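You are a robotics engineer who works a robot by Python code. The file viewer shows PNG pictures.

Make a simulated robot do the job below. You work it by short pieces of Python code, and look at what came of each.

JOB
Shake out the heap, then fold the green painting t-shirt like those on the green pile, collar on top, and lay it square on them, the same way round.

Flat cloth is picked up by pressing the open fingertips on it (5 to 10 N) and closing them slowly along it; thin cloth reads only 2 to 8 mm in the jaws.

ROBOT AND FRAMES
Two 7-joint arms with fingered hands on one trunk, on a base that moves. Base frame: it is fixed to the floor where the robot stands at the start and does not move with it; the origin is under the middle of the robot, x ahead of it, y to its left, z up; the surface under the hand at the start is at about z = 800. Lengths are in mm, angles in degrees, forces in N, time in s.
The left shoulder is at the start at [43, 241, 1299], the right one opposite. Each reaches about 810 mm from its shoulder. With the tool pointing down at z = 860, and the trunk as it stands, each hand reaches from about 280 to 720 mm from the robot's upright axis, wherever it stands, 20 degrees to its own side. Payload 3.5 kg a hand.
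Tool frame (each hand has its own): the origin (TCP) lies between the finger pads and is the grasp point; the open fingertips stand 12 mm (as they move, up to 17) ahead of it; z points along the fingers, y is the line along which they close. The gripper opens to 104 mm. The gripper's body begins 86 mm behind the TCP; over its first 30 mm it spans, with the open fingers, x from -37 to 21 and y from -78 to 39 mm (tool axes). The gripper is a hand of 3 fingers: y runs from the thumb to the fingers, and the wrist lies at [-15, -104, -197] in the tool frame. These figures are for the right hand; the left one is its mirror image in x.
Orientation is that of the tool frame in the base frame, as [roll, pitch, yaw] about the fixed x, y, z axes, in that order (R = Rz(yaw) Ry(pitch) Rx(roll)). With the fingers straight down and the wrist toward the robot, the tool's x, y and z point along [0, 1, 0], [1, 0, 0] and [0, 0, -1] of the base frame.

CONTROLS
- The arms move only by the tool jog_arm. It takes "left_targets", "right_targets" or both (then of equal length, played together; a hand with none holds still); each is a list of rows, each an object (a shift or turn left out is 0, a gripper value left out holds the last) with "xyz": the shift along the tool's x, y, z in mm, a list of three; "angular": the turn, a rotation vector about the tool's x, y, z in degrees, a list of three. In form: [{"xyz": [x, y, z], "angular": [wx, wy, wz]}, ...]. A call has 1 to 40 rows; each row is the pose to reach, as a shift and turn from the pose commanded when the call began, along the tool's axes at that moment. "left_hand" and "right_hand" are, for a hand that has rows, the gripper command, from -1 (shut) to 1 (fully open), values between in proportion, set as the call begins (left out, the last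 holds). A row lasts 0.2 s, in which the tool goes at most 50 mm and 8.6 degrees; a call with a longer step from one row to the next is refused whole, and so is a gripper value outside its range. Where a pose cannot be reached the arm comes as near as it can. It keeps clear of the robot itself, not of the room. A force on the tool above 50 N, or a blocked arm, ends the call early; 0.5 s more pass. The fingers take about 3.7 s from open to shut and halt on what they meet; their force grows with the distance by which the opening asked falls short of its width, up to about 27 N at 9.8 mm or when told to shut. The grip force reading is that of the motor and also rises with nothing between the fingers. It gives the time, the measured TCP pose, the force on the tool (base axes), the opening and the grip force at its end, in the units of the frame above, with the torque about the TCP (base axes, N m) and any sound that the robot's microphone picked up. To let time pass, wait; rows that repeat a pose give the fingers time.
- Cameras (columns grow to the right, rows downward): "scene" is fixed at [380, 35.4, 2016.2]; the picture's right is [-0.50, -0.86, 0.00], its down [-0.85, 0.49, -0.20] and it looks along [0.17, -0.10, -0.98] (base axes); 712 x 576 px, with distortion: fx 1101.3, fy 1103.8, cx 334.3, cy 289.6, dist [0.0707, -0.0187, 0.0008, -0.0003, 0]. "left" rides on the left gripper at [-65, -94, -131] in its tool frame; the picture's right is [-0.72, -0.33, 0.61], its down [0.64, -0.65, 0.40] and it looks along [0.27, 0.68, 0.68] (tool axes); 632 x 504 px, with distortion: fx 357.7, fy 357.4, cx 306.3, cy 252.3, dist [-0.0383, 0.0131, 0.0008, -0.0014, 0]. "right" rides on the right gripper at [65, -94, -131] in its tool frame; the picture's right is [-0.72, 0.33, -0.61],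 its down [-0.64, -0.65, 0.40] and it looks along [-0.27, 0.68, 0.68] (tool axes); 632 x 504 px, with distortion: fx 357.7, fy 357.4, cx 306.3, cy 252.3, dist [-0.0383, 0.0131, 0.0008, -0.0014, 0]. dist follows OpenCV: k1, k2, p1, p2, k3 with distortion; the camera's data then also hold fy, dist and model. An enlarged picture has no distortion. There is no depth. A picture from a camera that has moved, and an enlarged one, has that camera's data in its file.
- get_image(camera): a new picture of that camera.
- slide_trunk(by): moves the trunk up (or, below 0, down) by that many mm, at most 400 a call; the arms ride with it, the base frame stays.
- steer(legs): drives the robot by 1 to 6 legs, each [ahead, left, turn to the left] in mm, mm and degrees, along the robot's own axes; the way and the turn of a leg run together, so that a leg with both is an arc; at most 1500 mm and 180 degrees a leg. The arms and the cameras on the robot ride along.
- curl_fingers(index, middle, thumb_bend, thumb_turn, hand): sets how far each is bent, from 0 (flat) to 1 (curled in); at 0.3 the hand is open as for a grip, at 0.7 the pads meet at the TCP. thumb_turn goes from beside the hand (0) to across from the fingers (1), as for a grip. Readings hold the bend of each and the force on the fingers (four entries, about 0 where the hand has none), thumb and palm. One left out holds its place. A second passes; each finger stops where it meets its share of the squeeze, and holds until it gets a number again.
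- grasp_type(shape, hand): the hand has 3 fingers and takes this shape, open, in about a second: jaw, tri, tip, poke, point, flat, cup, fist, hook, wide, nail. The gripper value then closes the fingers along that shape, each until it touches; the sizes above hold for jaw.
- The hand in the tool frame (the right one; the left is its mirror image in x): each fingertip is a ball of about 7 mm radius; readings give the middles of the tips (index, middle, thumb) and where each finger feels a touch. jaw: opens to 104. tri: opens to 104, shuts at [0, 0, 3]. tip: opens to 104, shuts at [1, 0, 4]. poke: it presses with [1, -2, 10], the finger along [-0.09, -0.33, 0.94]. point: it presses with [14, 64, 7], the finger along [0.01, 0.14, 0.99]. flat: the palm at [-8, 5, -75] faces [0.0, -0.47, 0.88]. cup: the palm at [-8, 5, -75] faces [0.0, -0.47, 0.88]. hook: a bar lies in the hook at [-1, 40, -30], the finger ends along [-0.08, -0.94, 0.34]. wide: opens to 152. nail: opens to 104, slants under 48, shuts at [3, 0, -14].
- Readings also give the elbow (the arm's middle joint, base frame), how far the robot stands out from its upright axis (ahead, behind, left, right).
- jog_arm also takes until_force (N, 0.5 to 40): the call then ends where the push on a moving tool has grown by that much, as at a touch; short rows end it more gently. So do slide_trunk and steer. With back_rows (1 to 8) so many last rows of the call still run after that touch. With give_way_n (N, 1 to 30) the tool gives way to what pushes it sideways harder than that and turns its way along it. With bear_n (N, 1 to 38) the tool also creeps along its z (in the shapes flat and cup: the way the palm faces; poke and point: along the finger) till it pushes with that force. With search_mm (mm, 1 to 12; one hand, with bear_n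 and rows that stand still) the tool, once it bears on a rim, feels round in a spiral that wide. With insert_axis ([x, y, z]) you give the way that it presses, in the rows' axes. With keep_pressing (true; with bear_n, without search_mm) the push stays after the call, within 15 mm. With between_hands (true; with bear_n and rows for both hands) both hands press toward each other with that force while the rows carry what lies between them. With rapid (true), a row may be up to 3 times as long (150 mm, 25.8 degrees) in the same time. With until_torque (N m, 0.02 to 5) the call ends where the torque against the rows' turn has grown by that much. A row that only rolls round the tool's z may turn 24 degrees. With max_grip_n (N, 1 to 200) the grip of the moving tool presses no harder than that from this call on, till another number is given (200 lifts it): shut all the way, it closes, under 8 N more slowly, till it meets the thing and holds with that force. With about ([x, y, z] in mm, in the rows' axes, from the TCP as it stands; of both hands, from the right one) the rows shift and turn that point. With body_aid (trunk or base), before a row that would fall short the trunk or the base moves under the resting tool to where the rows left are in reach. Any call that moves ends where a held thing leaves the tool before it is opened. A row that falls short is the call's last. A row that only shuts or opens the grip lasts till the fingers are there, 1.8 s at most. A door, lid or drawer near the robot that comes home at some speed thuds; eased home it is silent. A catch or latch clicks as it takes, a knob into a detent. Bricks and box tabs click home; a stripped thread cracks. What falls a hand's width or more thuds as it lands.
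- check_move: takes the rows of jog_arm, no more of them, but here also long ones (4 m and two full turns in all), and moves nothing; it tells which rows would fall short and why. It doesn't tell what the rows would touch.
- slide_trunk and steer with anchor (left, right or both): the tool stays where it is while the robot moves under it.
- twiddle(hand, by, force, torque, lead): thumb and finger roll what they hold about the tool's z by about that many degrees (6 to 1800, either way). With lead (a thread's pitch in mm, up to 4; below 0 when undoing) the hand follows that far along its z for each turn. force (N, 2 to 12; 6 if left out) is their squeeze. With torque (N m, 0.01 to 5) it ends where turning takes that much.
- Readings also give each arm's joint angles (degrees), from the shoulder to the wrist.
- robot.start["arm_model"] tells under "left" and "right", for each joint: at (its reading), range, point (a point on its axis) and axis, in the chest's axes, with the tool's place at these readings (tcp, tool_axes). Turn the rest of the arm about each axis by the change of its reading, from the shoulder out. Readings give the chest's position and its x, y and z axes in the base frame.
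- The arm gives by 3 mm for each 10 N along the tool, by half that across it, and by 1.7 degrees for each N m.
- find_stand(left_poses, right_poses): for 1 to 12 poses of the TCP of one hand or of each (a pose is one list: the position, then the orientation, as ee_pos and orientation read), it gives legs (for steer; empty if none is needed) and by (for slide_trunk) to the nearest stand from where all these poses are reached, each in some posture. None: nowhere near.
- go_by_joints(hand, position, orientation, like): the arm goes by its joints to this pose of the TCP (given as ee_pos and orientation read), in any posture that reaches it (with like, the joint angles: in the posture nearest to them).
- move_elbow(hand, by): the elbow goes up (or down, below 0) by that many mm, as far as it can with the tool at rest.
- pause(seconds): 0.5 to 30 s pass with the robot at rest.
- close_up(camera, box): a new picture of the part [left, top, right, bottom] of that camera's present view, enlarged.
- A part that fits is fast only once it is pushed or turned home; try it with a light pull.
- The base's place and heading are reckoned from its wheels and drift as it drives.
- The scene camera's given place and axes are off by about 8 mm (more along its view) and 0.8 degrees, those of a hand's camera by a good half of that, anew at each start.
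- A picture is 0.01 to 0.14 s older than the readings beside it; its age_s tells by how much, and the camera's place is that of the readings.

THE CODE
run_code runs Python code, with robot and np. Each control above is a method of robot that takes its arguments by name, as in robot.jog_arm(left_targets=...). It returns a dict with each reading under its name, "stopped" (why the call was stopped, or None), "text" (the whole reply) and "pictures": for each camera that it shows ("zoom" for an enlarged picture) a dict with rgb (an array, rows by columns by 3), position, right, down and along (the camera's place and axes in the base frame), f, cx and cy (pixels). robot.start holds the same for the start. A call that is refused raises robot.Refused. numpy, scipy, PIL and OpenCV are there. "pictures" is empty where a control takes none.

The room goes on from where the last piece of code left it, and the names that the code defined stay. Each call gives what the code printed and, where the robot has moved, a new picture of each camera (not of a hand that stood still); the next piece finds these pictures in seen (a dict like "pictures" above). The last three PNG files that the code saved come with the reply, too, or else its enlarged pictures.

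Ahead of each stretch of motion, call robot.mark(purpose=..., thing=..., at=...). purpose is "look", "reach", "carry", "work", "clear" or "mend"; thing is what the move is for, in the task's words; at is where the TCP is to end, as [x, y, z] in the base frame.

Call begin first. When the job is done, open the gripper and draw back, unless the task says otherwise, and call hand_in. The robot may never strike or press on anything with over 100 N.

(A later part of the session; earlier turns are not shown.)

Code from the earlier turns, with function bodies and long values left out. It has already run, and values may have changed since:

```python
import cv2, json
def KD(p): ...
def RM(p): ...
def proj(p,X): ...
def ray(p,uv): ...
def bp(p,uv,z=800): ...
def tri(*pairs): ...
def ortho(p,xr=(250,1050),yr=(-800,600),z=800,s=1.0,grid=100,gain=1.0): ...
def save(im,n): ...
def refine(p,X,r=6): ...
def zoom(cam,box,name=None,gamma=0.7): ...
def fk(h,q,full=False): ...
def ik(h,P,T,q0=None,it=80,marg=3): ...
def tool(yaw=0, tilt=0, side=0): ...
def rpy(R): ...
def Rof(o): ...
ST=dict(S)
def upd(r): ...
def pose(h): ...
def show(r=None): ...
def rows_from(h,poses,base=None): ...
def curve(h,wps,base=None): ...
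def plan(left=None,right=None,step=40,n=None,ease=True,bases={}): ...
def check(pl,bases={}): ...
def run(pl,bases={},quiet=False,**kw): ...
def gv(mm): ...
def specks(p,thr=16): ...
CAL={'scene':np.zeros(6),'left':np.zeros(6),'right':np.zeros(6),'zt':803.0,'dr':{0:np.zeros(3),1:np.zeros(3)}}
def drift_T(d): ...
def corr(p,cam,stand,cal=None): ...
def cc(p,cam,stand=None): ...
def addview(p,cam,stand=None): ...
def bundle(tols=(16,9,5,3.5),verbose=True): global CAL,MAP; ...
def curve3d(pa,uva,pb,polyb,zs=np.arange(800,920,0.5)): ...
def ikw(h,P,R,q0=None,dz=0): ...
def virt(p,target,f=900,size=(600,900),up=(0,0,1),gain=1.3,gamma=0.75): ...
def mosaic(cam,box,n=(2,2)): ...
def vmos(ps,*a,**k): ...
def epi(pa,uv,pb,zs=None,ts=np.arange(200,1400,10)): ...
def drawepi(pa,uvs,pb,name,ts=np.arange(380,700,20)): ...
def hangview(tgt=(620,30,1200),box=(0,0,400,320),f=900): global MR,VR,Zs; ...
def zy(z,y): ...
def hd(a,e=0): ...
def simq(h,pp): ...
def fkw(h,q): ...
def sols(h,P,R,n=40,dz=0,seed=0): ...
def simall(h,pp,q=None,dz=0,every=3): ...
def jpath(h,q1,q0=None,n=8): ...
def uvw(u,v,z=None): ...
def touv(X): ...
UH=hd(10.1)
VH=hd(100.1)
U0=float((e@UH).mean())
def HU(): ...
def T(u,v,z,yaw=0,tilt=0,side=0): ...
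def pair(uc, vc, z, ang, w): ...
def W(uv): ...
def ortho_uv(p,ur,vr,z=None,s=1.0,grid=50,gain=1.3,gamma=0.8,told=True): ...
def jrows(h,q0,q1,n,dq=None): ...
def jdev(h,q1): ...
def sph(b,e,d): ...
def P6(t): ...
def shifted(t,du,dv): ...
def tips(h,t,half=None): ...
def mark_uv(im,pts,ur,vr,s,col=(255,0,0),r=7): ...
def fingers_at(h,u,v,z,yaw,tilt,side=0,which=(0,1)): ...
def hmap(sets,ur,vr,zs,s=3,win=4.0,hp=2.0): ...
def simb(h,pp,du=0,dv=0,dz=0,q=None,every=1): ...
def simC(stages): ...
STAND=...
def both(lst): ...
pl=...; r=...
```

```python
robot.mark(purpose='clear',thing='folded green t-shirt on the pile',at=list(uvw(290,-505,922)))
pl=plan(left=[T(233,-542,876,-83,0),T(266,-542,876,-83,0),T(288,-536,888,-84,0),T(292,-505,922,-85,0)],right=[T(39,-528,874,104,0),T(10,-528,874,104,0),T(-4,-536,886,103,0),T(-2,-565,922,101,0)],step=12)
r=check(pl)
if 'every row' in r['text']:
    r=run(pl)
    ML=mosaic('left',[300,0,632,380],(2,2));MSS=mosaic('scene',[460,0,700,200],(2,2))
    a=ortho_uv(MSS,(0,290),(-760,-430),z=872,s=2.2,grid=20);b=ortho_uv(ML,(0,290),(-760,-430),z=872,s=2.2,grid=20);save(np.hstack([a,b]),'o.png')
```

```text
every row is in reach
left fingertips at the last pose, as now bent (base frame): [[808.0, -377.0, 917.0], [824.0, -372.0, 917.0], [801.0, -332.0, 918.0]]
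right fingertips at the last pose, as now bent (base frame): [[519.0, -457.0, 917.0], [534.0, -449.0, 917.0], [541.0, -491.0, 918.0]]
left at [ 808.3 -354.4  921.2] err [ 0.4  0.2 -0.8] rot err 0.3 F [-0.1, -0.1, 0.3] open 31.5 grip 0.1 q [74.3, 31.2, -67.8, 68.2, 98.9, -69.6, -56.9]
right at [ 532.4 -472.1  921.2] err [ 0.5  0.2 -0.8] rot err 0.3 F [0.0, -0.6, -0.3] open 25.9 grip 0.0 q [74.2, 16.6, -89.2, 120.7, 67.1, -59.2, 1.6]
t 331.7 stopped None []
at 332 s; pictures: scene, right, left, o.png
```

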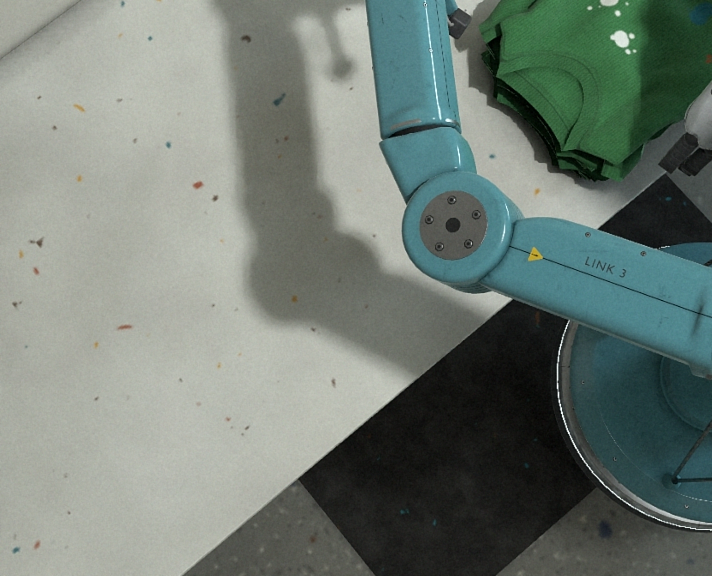

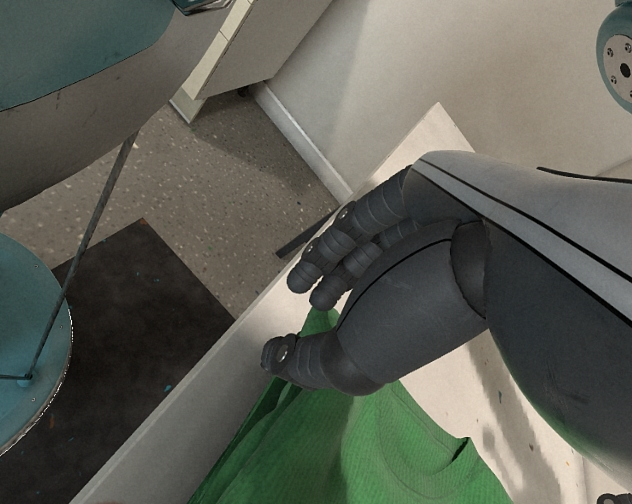

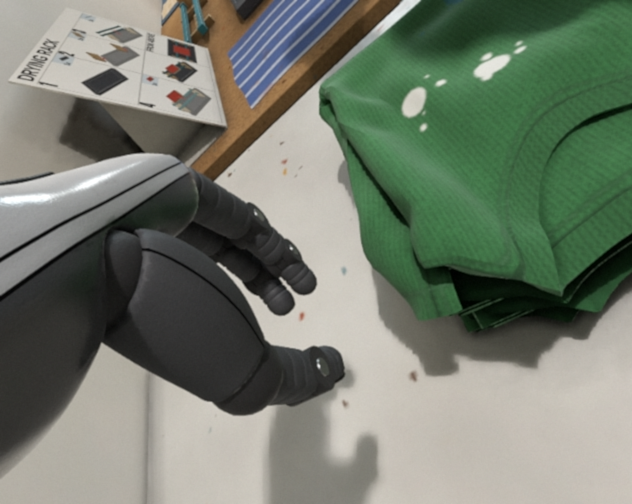

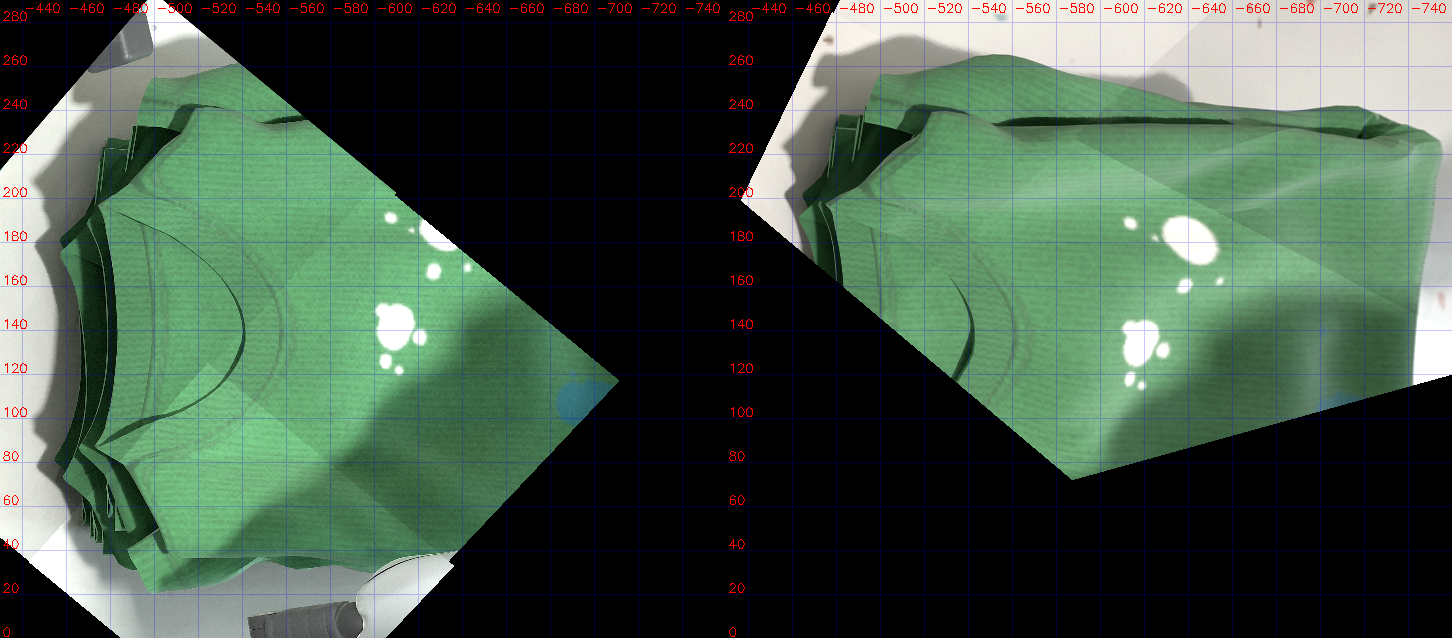

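```python
robot.mark(purpose='mend',thing='far hem flap of the t-shirt, rolled outward in the carry',at=list(uvw(243,-455,868)))
pl=plan(left=[T(275,-455,905,-88,18),T(245,-445,872,-90,42)],step=30)
simb('left',pl['left'],every=3)
r=check(pl)
if 'every row' in r['text']:
    r=run(pl,left_hand=gv(22))
    ZL=cc(zoom('left',[270,170,500,353],'l.png'),'left');ZL2=cc(zoom('left',[400,0,632,185],'l2.png'),'left');print(touv(ZL['position']))
```

```text
0 [290, -495, 919] [73, 33, -66, 68, 101, -69, -60] 0.0 elb [44, -259, 1114] wr [297, -380, 1110]
   3 [277, -456, 907] [64, 39, -58, 64, 115, -71, -79] 0.1 elb [15, -232, 1089] wr [286, -299, 1065]
   6 [259, -449, 889] [56, 38, -52, 56, 128, -76, -94] 0.1 elb [-1, -233, 1063] wr [271, -258, 1005]
   9 [245, -445, 872] [52, 34, -47, 44, 135, -85, -106] 0.1 elb [-2, -251, 1043] wr [259, -235, 948]
every row is in reach
left fingertips at the last pose, as now bent (base frame): [[747.0, -325.0, 884.0], [764.0, -321.0, 884.0], [746.0, -289.0, 855.0]]
left at [ 749.4 -305.6  872.1] err [-0.4 -0.4  0.1] rot err 0.3 F [1.2, 0.6, 0.3] open 21.0 grip 0.1 q [51.1, 33.2, -43.8, 44.3, 132.4, -85.7, -105.2]
t 334.1 stopped None []
[ 179.73496403 -292.76419938  904.92889411]
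at 334 s; pictures: scene, left, l.png, l2.png
```

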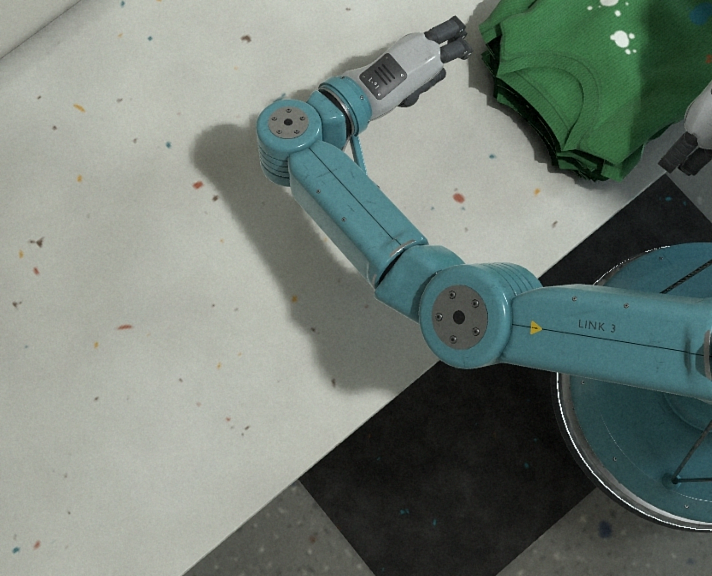

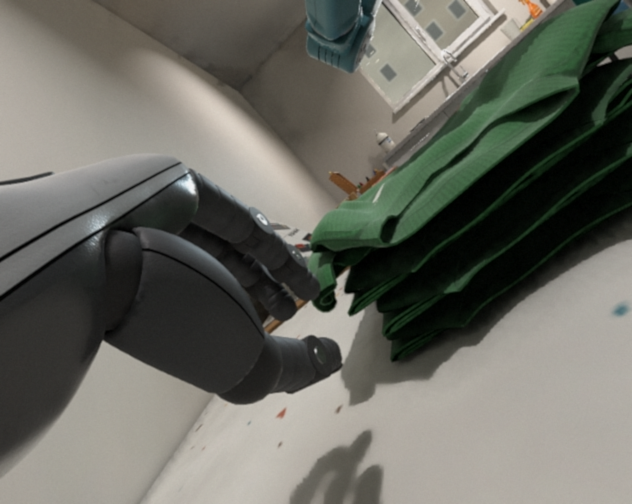

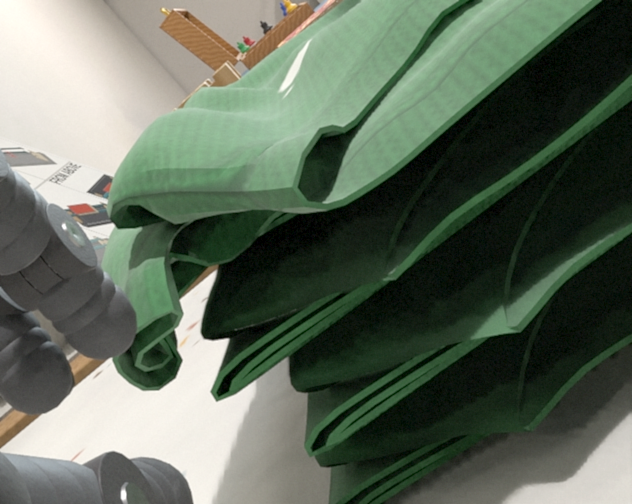

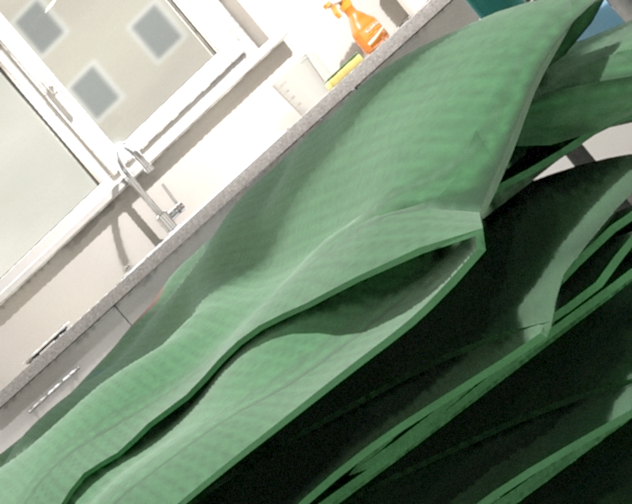

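```python
def elev(pics,ur,zr,v,s=8,gain=1.8,gamma=0.6,grid=10):
    us=np.arange(ur[1],ur[0],-1/s);zs=np.arange(zr[1],zr[0],-1/s);Uu,Zz=np.meshgrid(us,zs)
    X=(Uu+U0)[...,None]*UH+v*VH+Zz[...,None]*np.array([0,0,1.]);Rd,td=drift_T(CAL['dr'][STAND]);X=(X-td)@Rd
    im=None
    for q in (pics if isinstance(pics,list) else [pics]):
        uv=proj(q,X).astype(np.float32);t=cv2.remap(np.ascontiguousarray(q['rgb']),uv[...,0],uv[...,1],cv2.INTER_CUBIC)
        H_,W_=q['rgb'].shape[:2];m=(uv[...,0]>2)&(uv[...,0]<W_-3)&(uv[...,1]>2)&(uv[...,1]<H_-3)
        if im is None: im=t
        else: im[m]=t[m]
    im=(np.clip(im/255*gain,0,1)**gamma*255).astype(np.uint8);ov=im.copy()
    for x in range(int(np.ceil(ur[0]/grid)*grid),ur[1]+1,grid):
        c_=int((ur[1]-x)*s);cv2.line(ov,(c_,0),(c_,im.shape[0]),(0,0,255),1)
        for i_ in(im,ov):cv2.putText(i_,str(x),(c_+2,12),0,0.42,(255,0,0),1)
    for z in range(int(np.ceil(zr[0]/grid)*grid),zr[1]+1,grid):
        r_=int((zr[1]-z)*s);cv2.line(ov,(0,r_),(im.shape[1],r_),(0,0,255),1)
        for i_ in(im,ov):cv2.putText(i_,str(z),(2,r_-2),0,0.42,(255,0,0),1)
    return cv2.addWeighted(im,0.85,ov,0.15,0)
Za=cc(zoom('left',[285,225,395,313]),'left');Zb=cc(zoom('left',[290,255,380,327]),'left')
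save(elev([ZL,Za,Zb],(170,275),(825,905),-498,s=10),'o.png')
ME=mosaic('left',[290,0,632,380],(3,3))
save(elev(ME,(10,275),(795,915),-498,s=5.5,grid=20),'o2.png')
```

```text
at 334 s; pictures: o.png, o2.png
```

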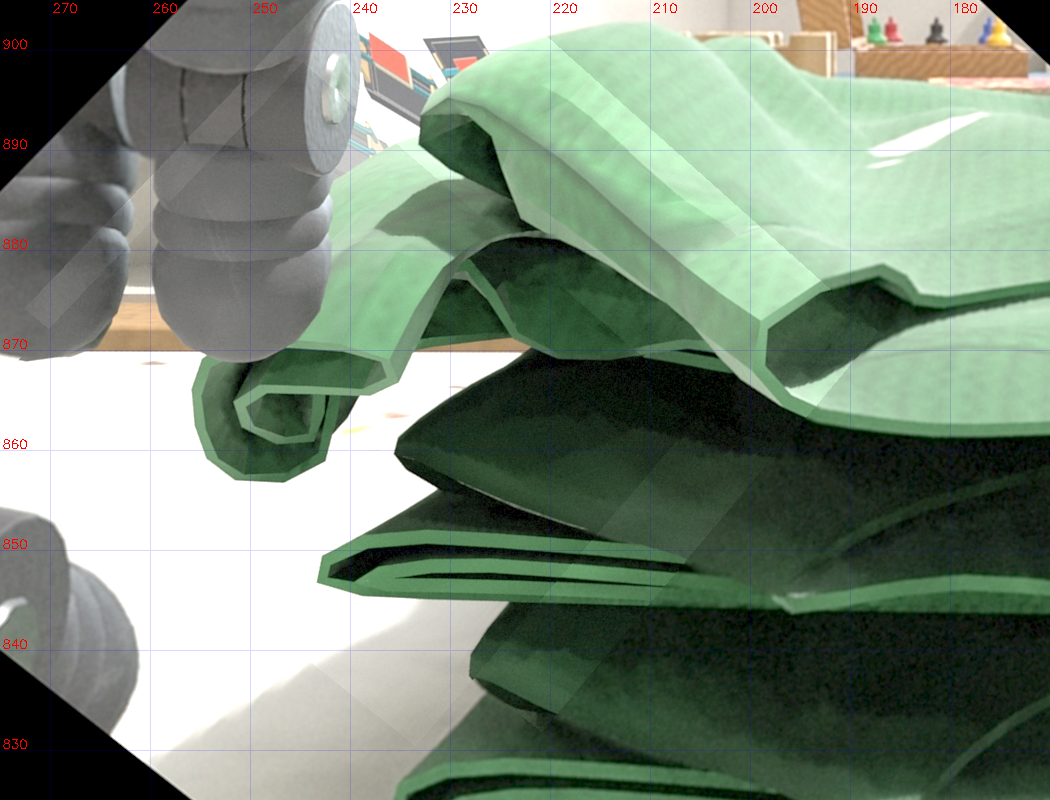

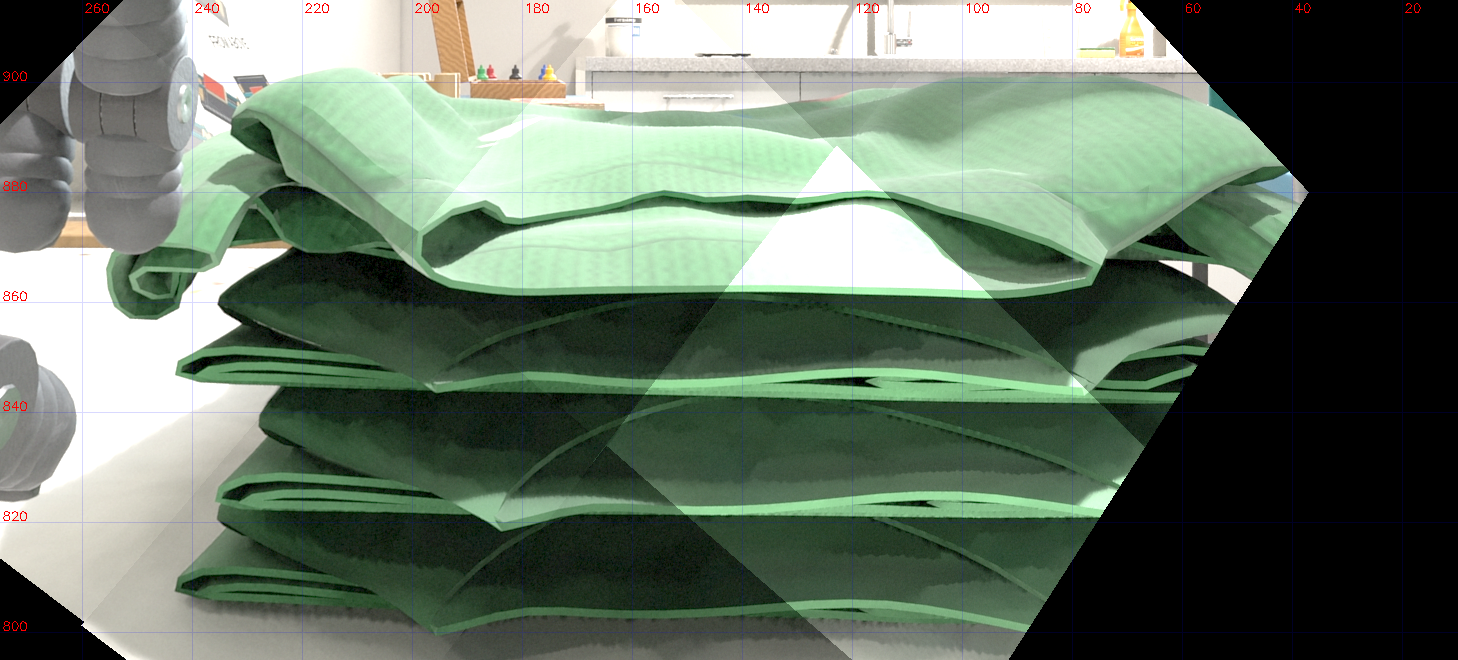

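```python
robot.mark(purpose='mend',thing='far side of the top half of the t-shirt, lifted to reach the flap',at=list(uvw(186,-552,945)))
pl=plan(right=[T(60,-560,945,98,2),T(190,-550,940,92,4),T(208,-548,920,92,4),T(208,-548,894,92,4)],step=34)
r=check(pl)
if 'every row' in r['text']:
    r=run(pl,right_hand=gv(30))
    print(touv(tips('right',pose('right'))).round(1))
    ME=mosaic('left',[280,60,560,340],(2,2));save(elev(ME,(130,275),(825,945),-520,s=7),'o.png')
```

```text
every row is in reach
right fingertips at the last pose, as now bent (base frame): [[723.0, -395.0, 891.0], [740.0, -390.0, 891.0], [739.0, -434.0, 889.0]]
right at [ 733.8 -412.8  892.9] err [-0.4  0.8 -1.1] rot err 0.4 F [-0.2, -0.4, 0.5] open 28.7 grip 0.1 q [73.2, 7.6, -79.2, 71.2, 90.0, -55.2, -39.2]
t 336.3 stopped None []
[[ 200.2 -525.4  889.9]
 [ 217.5 -524.9  891.3]
 [ 208.8 -568.8  888.6]]
at 336 s; pictures: scene, right, o.png
```

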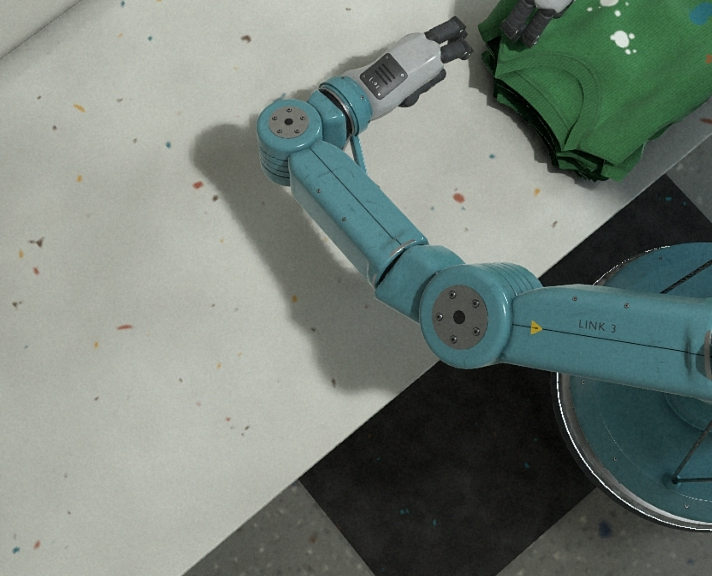

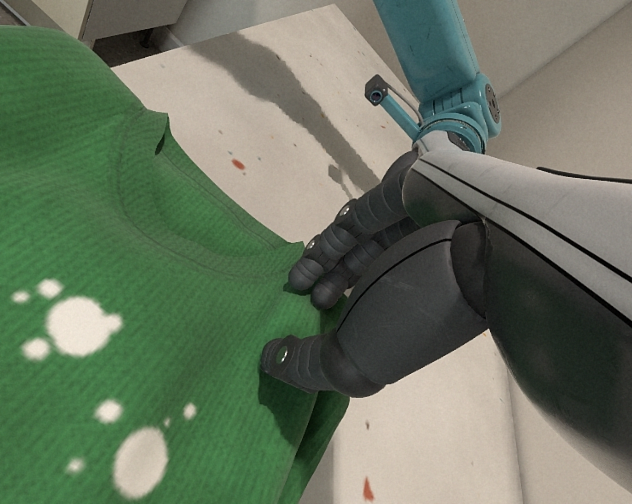

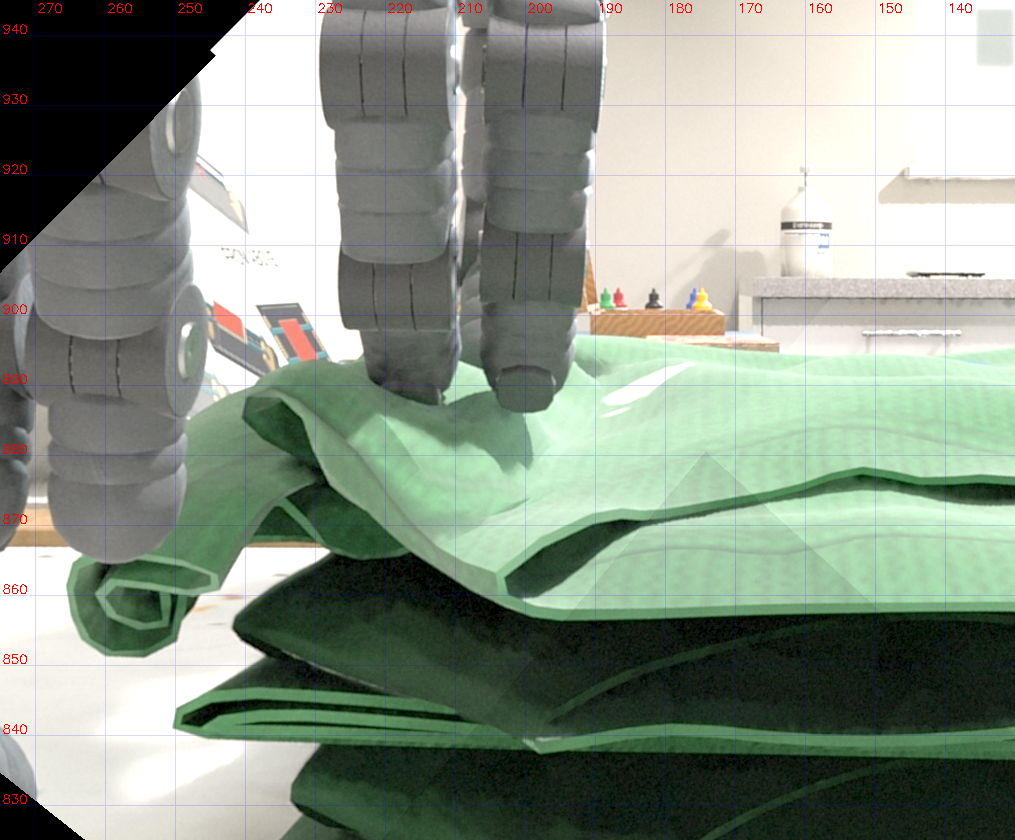

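```python
r=run(plan(right=[T(207,-548,888.5,92,4)],n=1))
r=upd(robot.jog_arm(right_targets=[{}]*8,right_hand=-1))
pl=plan(right=[T(204,-548,910,92,5),T(188,-550,940,92,8)],step=14)
r=check(pl)
if 'every row' in r['text']:
    r=run(pl)
    ME=mosaic('left',[260,40,560,340],(2,2));save(elev(ME,(130,275),(825,955),-505,s=7),'o.png')
    ZS=cc(zoom('scene',[455,0,605,121],'s.png'),'scene')
```

```text
right at [ 733.  -413.8  889.1] err [-0.2 -0.   0.6] rot err 0.1 F [0.0, -0.2, 0.2] open 28.7 grip 0.0 q [72.8, 7.9, -79.4, 71.7, 89.4, -54.7, -38.6]
t 336.8 stopped None []
every row is in reach
right fingertips at the last pose, as now bent (base frame): [[709.0, -421.0, 937.0], [724.0, -410.0, 936.0], [717.0, -420.0, 936.0]]
right at [ 715.  -419.9  940.2] err [-0.  -0.4  0.2] rot err 0.4 F [0.2, -0.5, -0.4] open 0.0 grip 26.9 q [75.2, 13.4, -77.6, 83.4, 90.4, -54.1, -31.9]
t 342.1 stopped None []
at 342 s; pictures: scene, right, o.png, s.png
```

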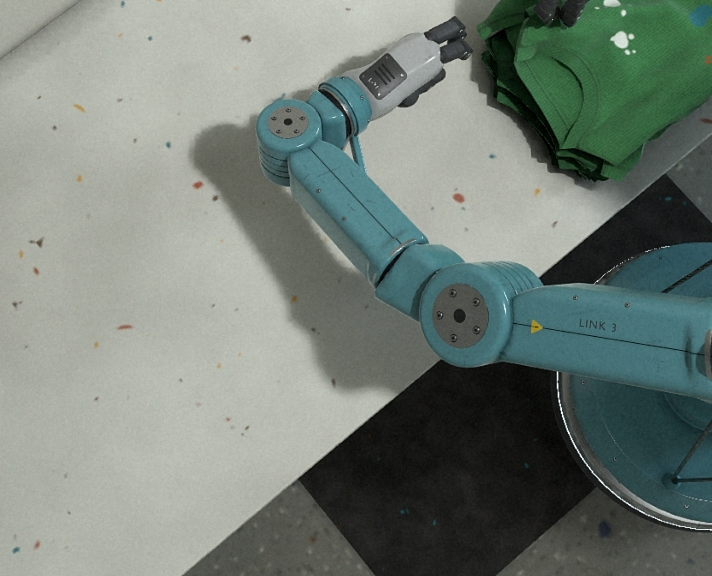

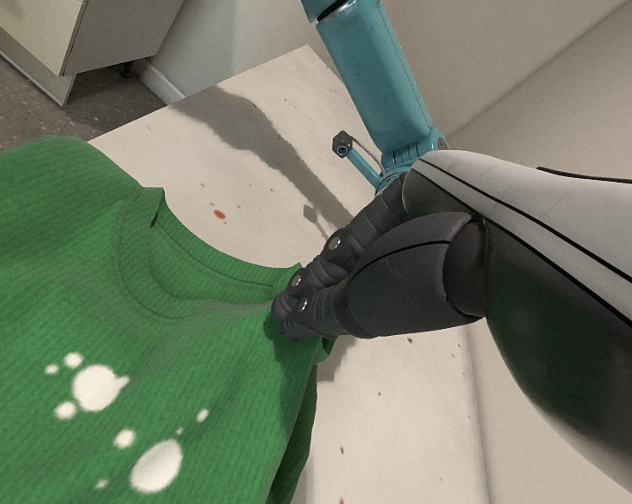

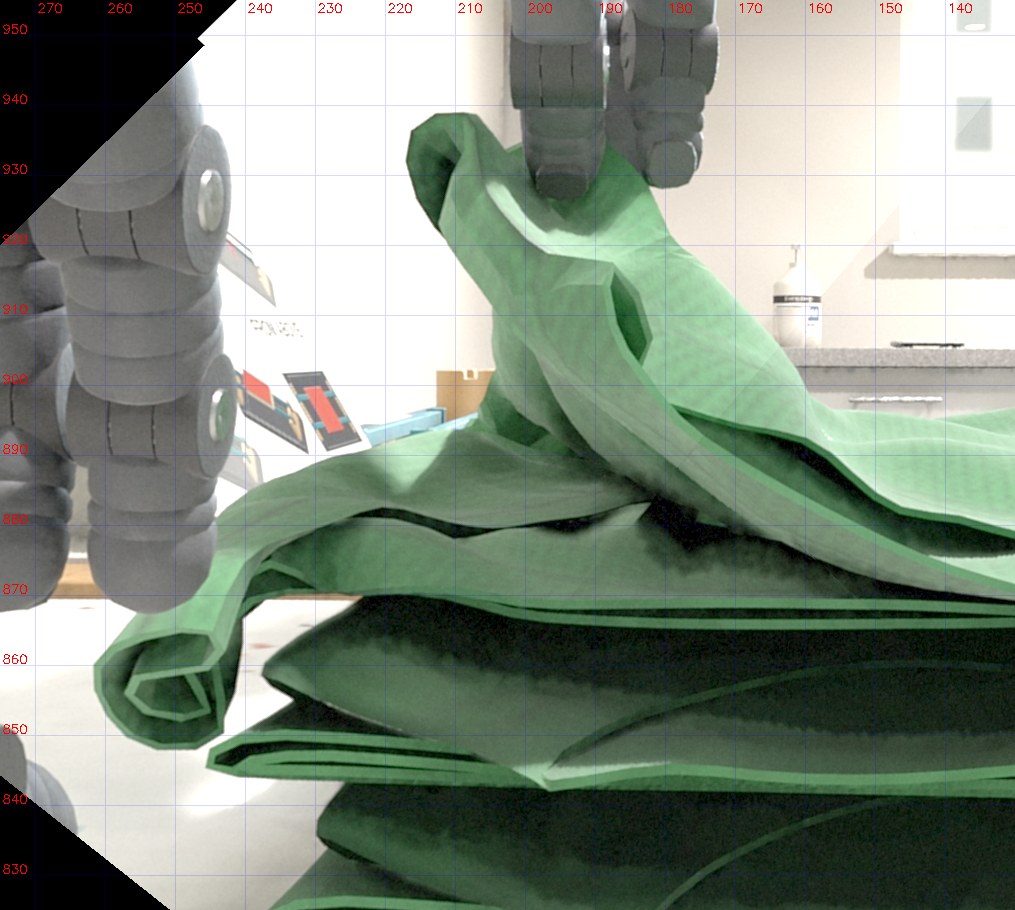

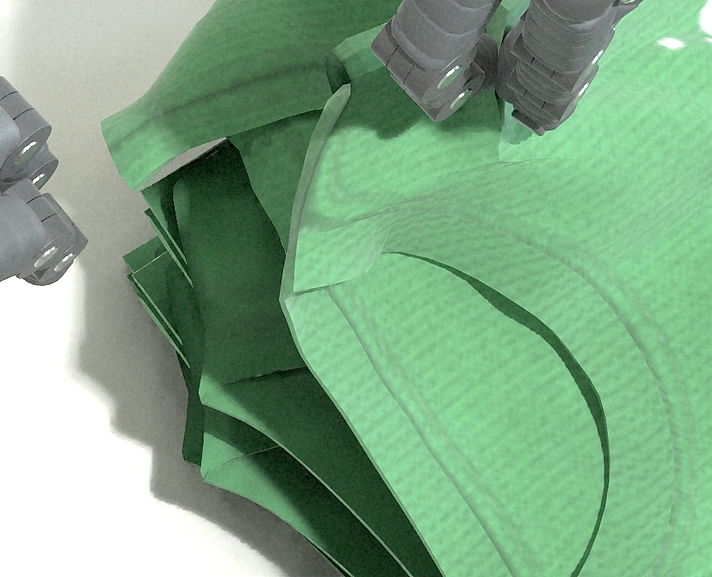

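```python
ZS=cc(zoom('scene',[465,0,555,73]),'scene');ZE=cc(zoom('left',[290,205,420,309],'l.png'),'left')
a=ortho_uv(ZS,(170,280),(-600,-470),z=875,s=7,grid=10,gain=1.7);save(a,'o.png')
save((np.clip(ZS['rgb']/255*1.6,0,1)**0.7*255).astype(np.uint8),'s.png')
```

```text
at 342 s; pictures: l.png, o.png, s.png
```

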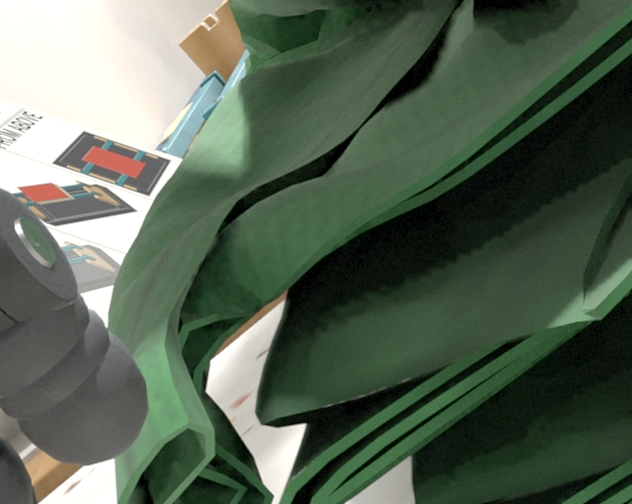

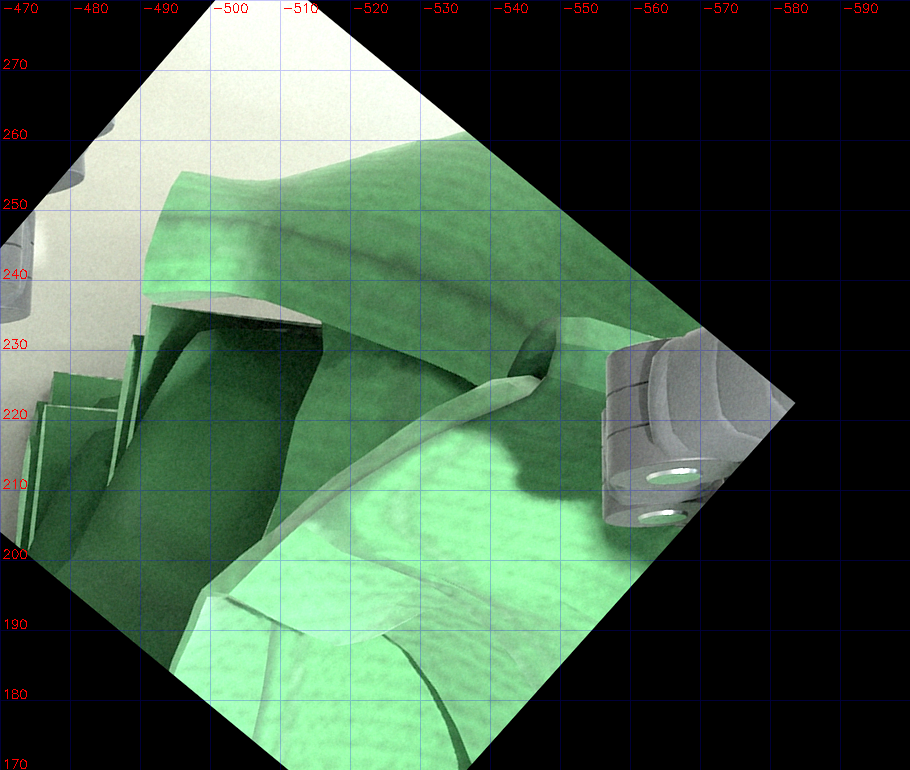

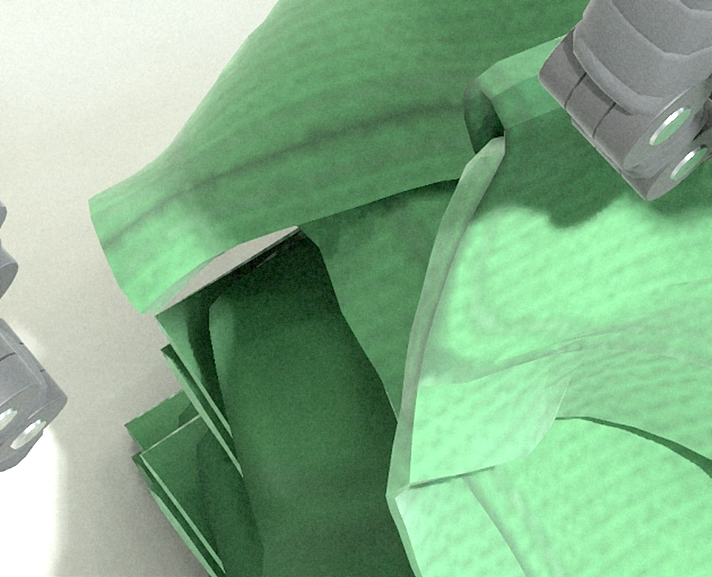

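```python
robot.mark(purpose='mend',thing='far hem flap of the t-shirt, drawn back in',at=list(uvw(180,-490,887)))
pl=plan(left=[T(250,-458,862,-90,52),T(250,-499,861,-90,52)],right=[T(180,-551,954,92,9),T(174,-552,966,92,10)],step=14)
r=check(pl)
if 'every row' in r['text']:
    r=run(pl,left_hand=gv(27))
    print(touv(tips('left',pose('left'))).round(1))
    ZE=cc(zoom('left',[240,230,440,390],'l.png'),'left')
```

```text
left hand would fall short: row 5, 6 (row 5: the arm is stretched; short by 3.0 mm and 1.0 degrees; another posture of the arm reaches the last pose; with body_aid the robot looks for a place from which the rows are in reach)
left fingertips at the last pose, as now bent (base frame): [[762.0, -372.0, 873.0], [779.0, -368.0, 873.0], [763.0, -348.0, 844.0]]
right fingertips at the last pose, as now bent (base frame): [[695.0, -426.0, 963.0], [710.0, -415.0, 962.0], [704.0, -424.0, 962.0]]
at 342 s; pictures: scene
```

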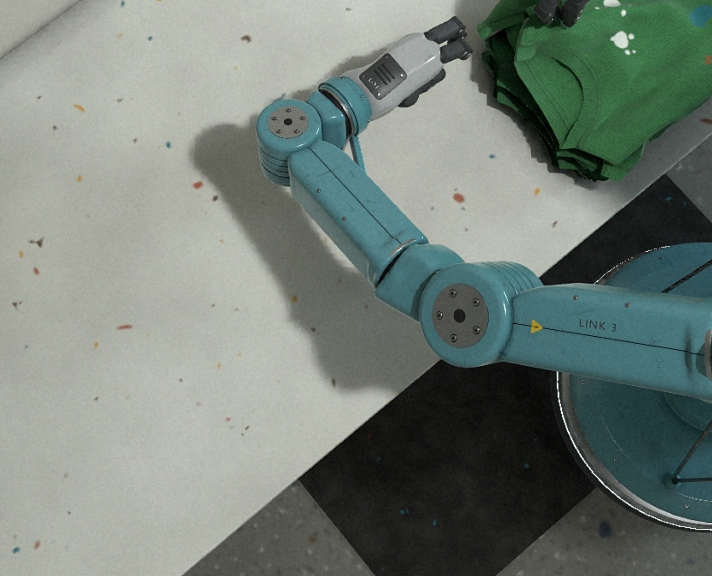

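```python
pl=plan(left=[T(249,-462,864,-84,49),T(251,-499,861,-83,50)],right=[T(180,-551,954,92,9),T(174,-552,966,92,10)],step=14)
r=check(pl)
if 'every row' in r['text']:
    r=run(pl,left_hand=gv(27))
    print(touv(tips('left',pose('left'))).round(1))
    ZE=cc(zoom('left',[240,230,440,390],'l.png'),'left')
```

```text
every row is in reach
left fingertips at the last pose, as now bent (base frame): [[765.0, -372.0, 872.0], [781.0, -367.0, 872.0], [763.0, -347.0, 845.0]]
right fingertips at the last pose, as now bent (base frame): [[695.0, -426.0, 963.0], [710.0, -415.0, 962.0], [704.0, -424.0, 962.0]]
left at [ 766.7 -357.   861.2] err [ 0.2 -0.1  0.2] rot err 0.4 F [1.4, 1.5, -0.6] open 25.9 grip 0.0 q [44.9, 29.2, -41.9, 47.9, 138.7, -76.0, -107.5]
right at [ 702.2 -424.5  966.2] err [ 0.5 -0.2  0.2] rot err 0.5 F [0.1, -0.3, -0.2] open 0.0 grip 27.1 q [76.5, 15.7, -76.2, 89.2, 90.4, -54.8, -28.0]
t 344.0 stopped None []
[[ 247.  -515.5  873.8]
 [ 264.2 -514.   875. ]
 [ 249.8 -487.7  843.9]]
at 344 s; pictures: scene, right, left, l.png
```

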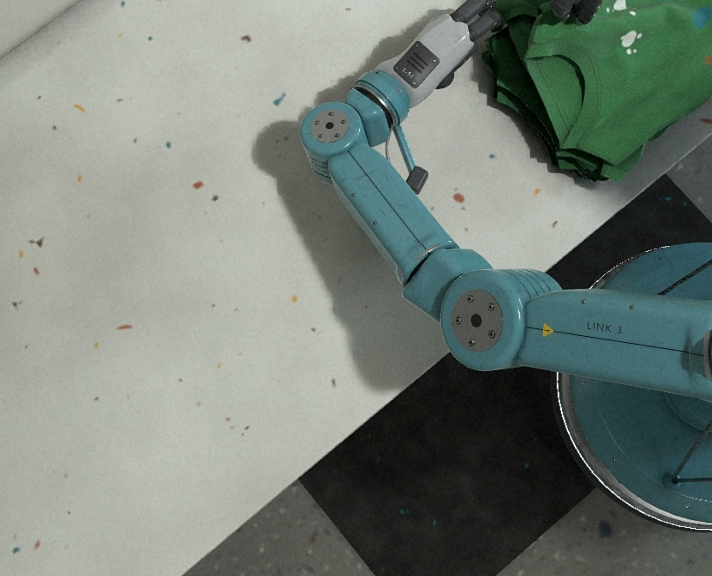

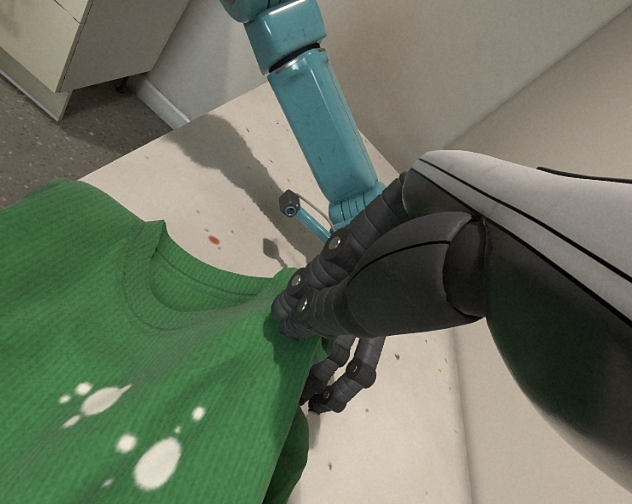

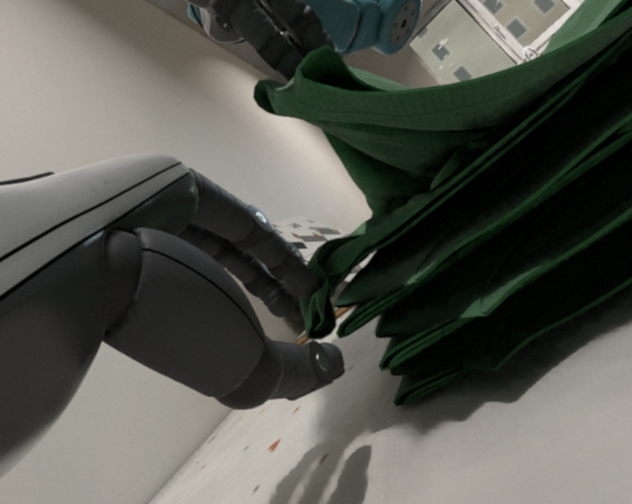

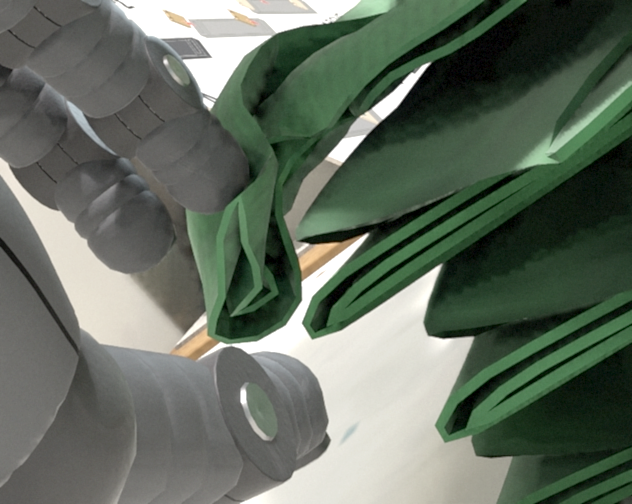

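```python
r=upd(robot.jog_arm(left_targets=[{}]*8,left_hand=-1))
pl=plan(left=[T(250,-497,880,-83,50),T(232,-495,890,-83,50),T(208,-494,890,-83,50)],step=12)
r=check(pl)
if 'every row' in r['text']:
    r=run(pl)
    ZE=cc(zoom('left',[220,170,500,393],'l.png'),'left');ZS=cc(zoom('scene',[455,0,605,121],'s.png'),'scene')
```

```text
every row is in reach
left fingertips at the last pose, as now bent (base frame): [[720.0, -374.0, 894.0], [734.0, -360.0, 886.0], [723.0, -363.0, 886.0]]
left at [ 723.5 -361.4  889.3] err [ 0.1 -0.8 -0.7] rot err 0.3 F [1.9, 0.7, 0.0] open 0.0 grip 17.9 q [34.7, 39.2, -38.1, 71.8, 139.3, -67.2, -101.0]
t 348.8 stopped None []
at 350 s; pictures: scene, left, l.png, s.png
```

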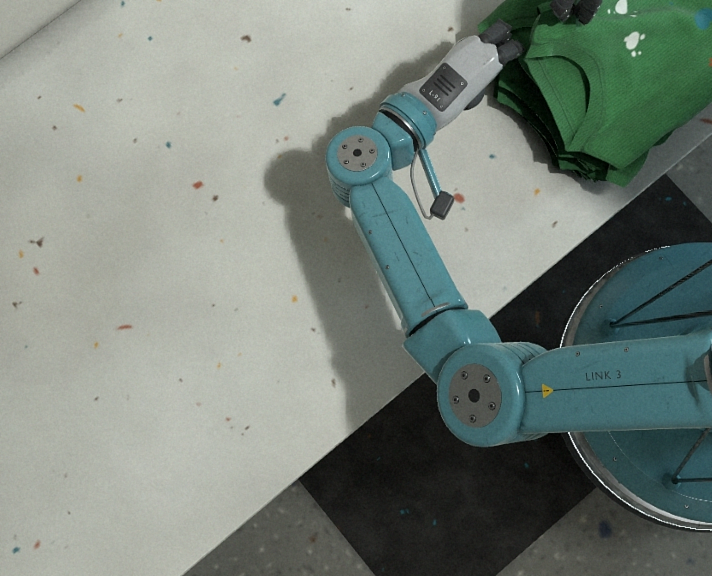

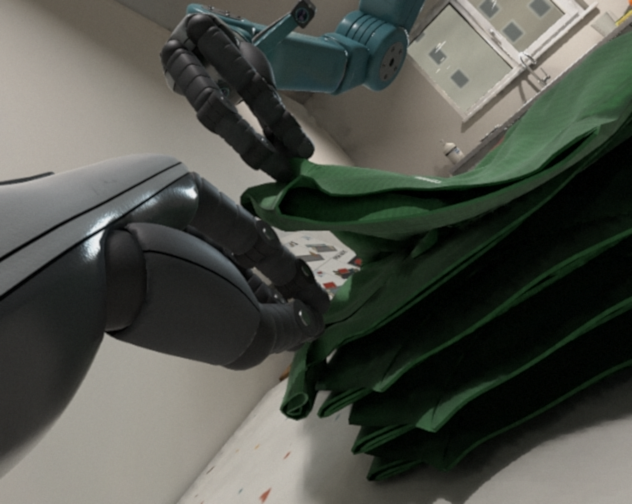

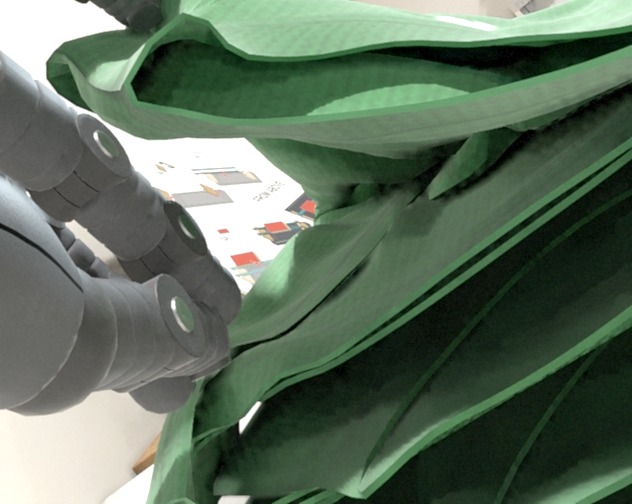

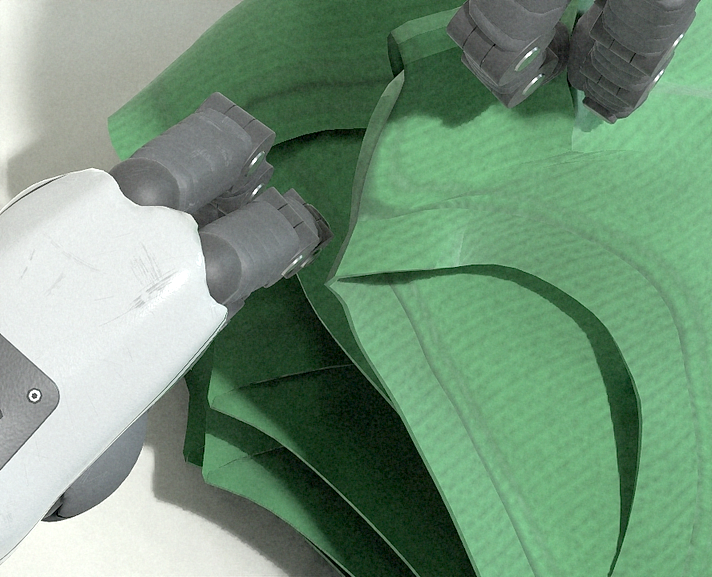

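```python
MSS=mosaic('scene',[460,0,700,200],(2,2))
save(ortho_uv(MSS,(0,290),(-730,-440),z=872,s=3.2,grid=20,gain=1.6),'o.png')
ME=mosaic('left',[260,150,632,490],(2,2));save(elev(ME,(100,275),(825,975),-510,s=6),'o2.png');print(touv(ME[0]['position']))
print(ST['left_fingertips'],ST['left_finger forces'],ST['left_bend'])
```

```text
[ 125.22320353 -348.40223033  900.27000324]
[[-6.4, 7.6, 3.7], [10.7, -3.2, 2.7], [0.5, 0.7, 1.8]] [0.1, 0.0, 0.1, 0.1, 0.0, 0.1] [0.68, 0.72, 0.7, 1.0]
at 351 s; pictures: o.png, o2.png
```

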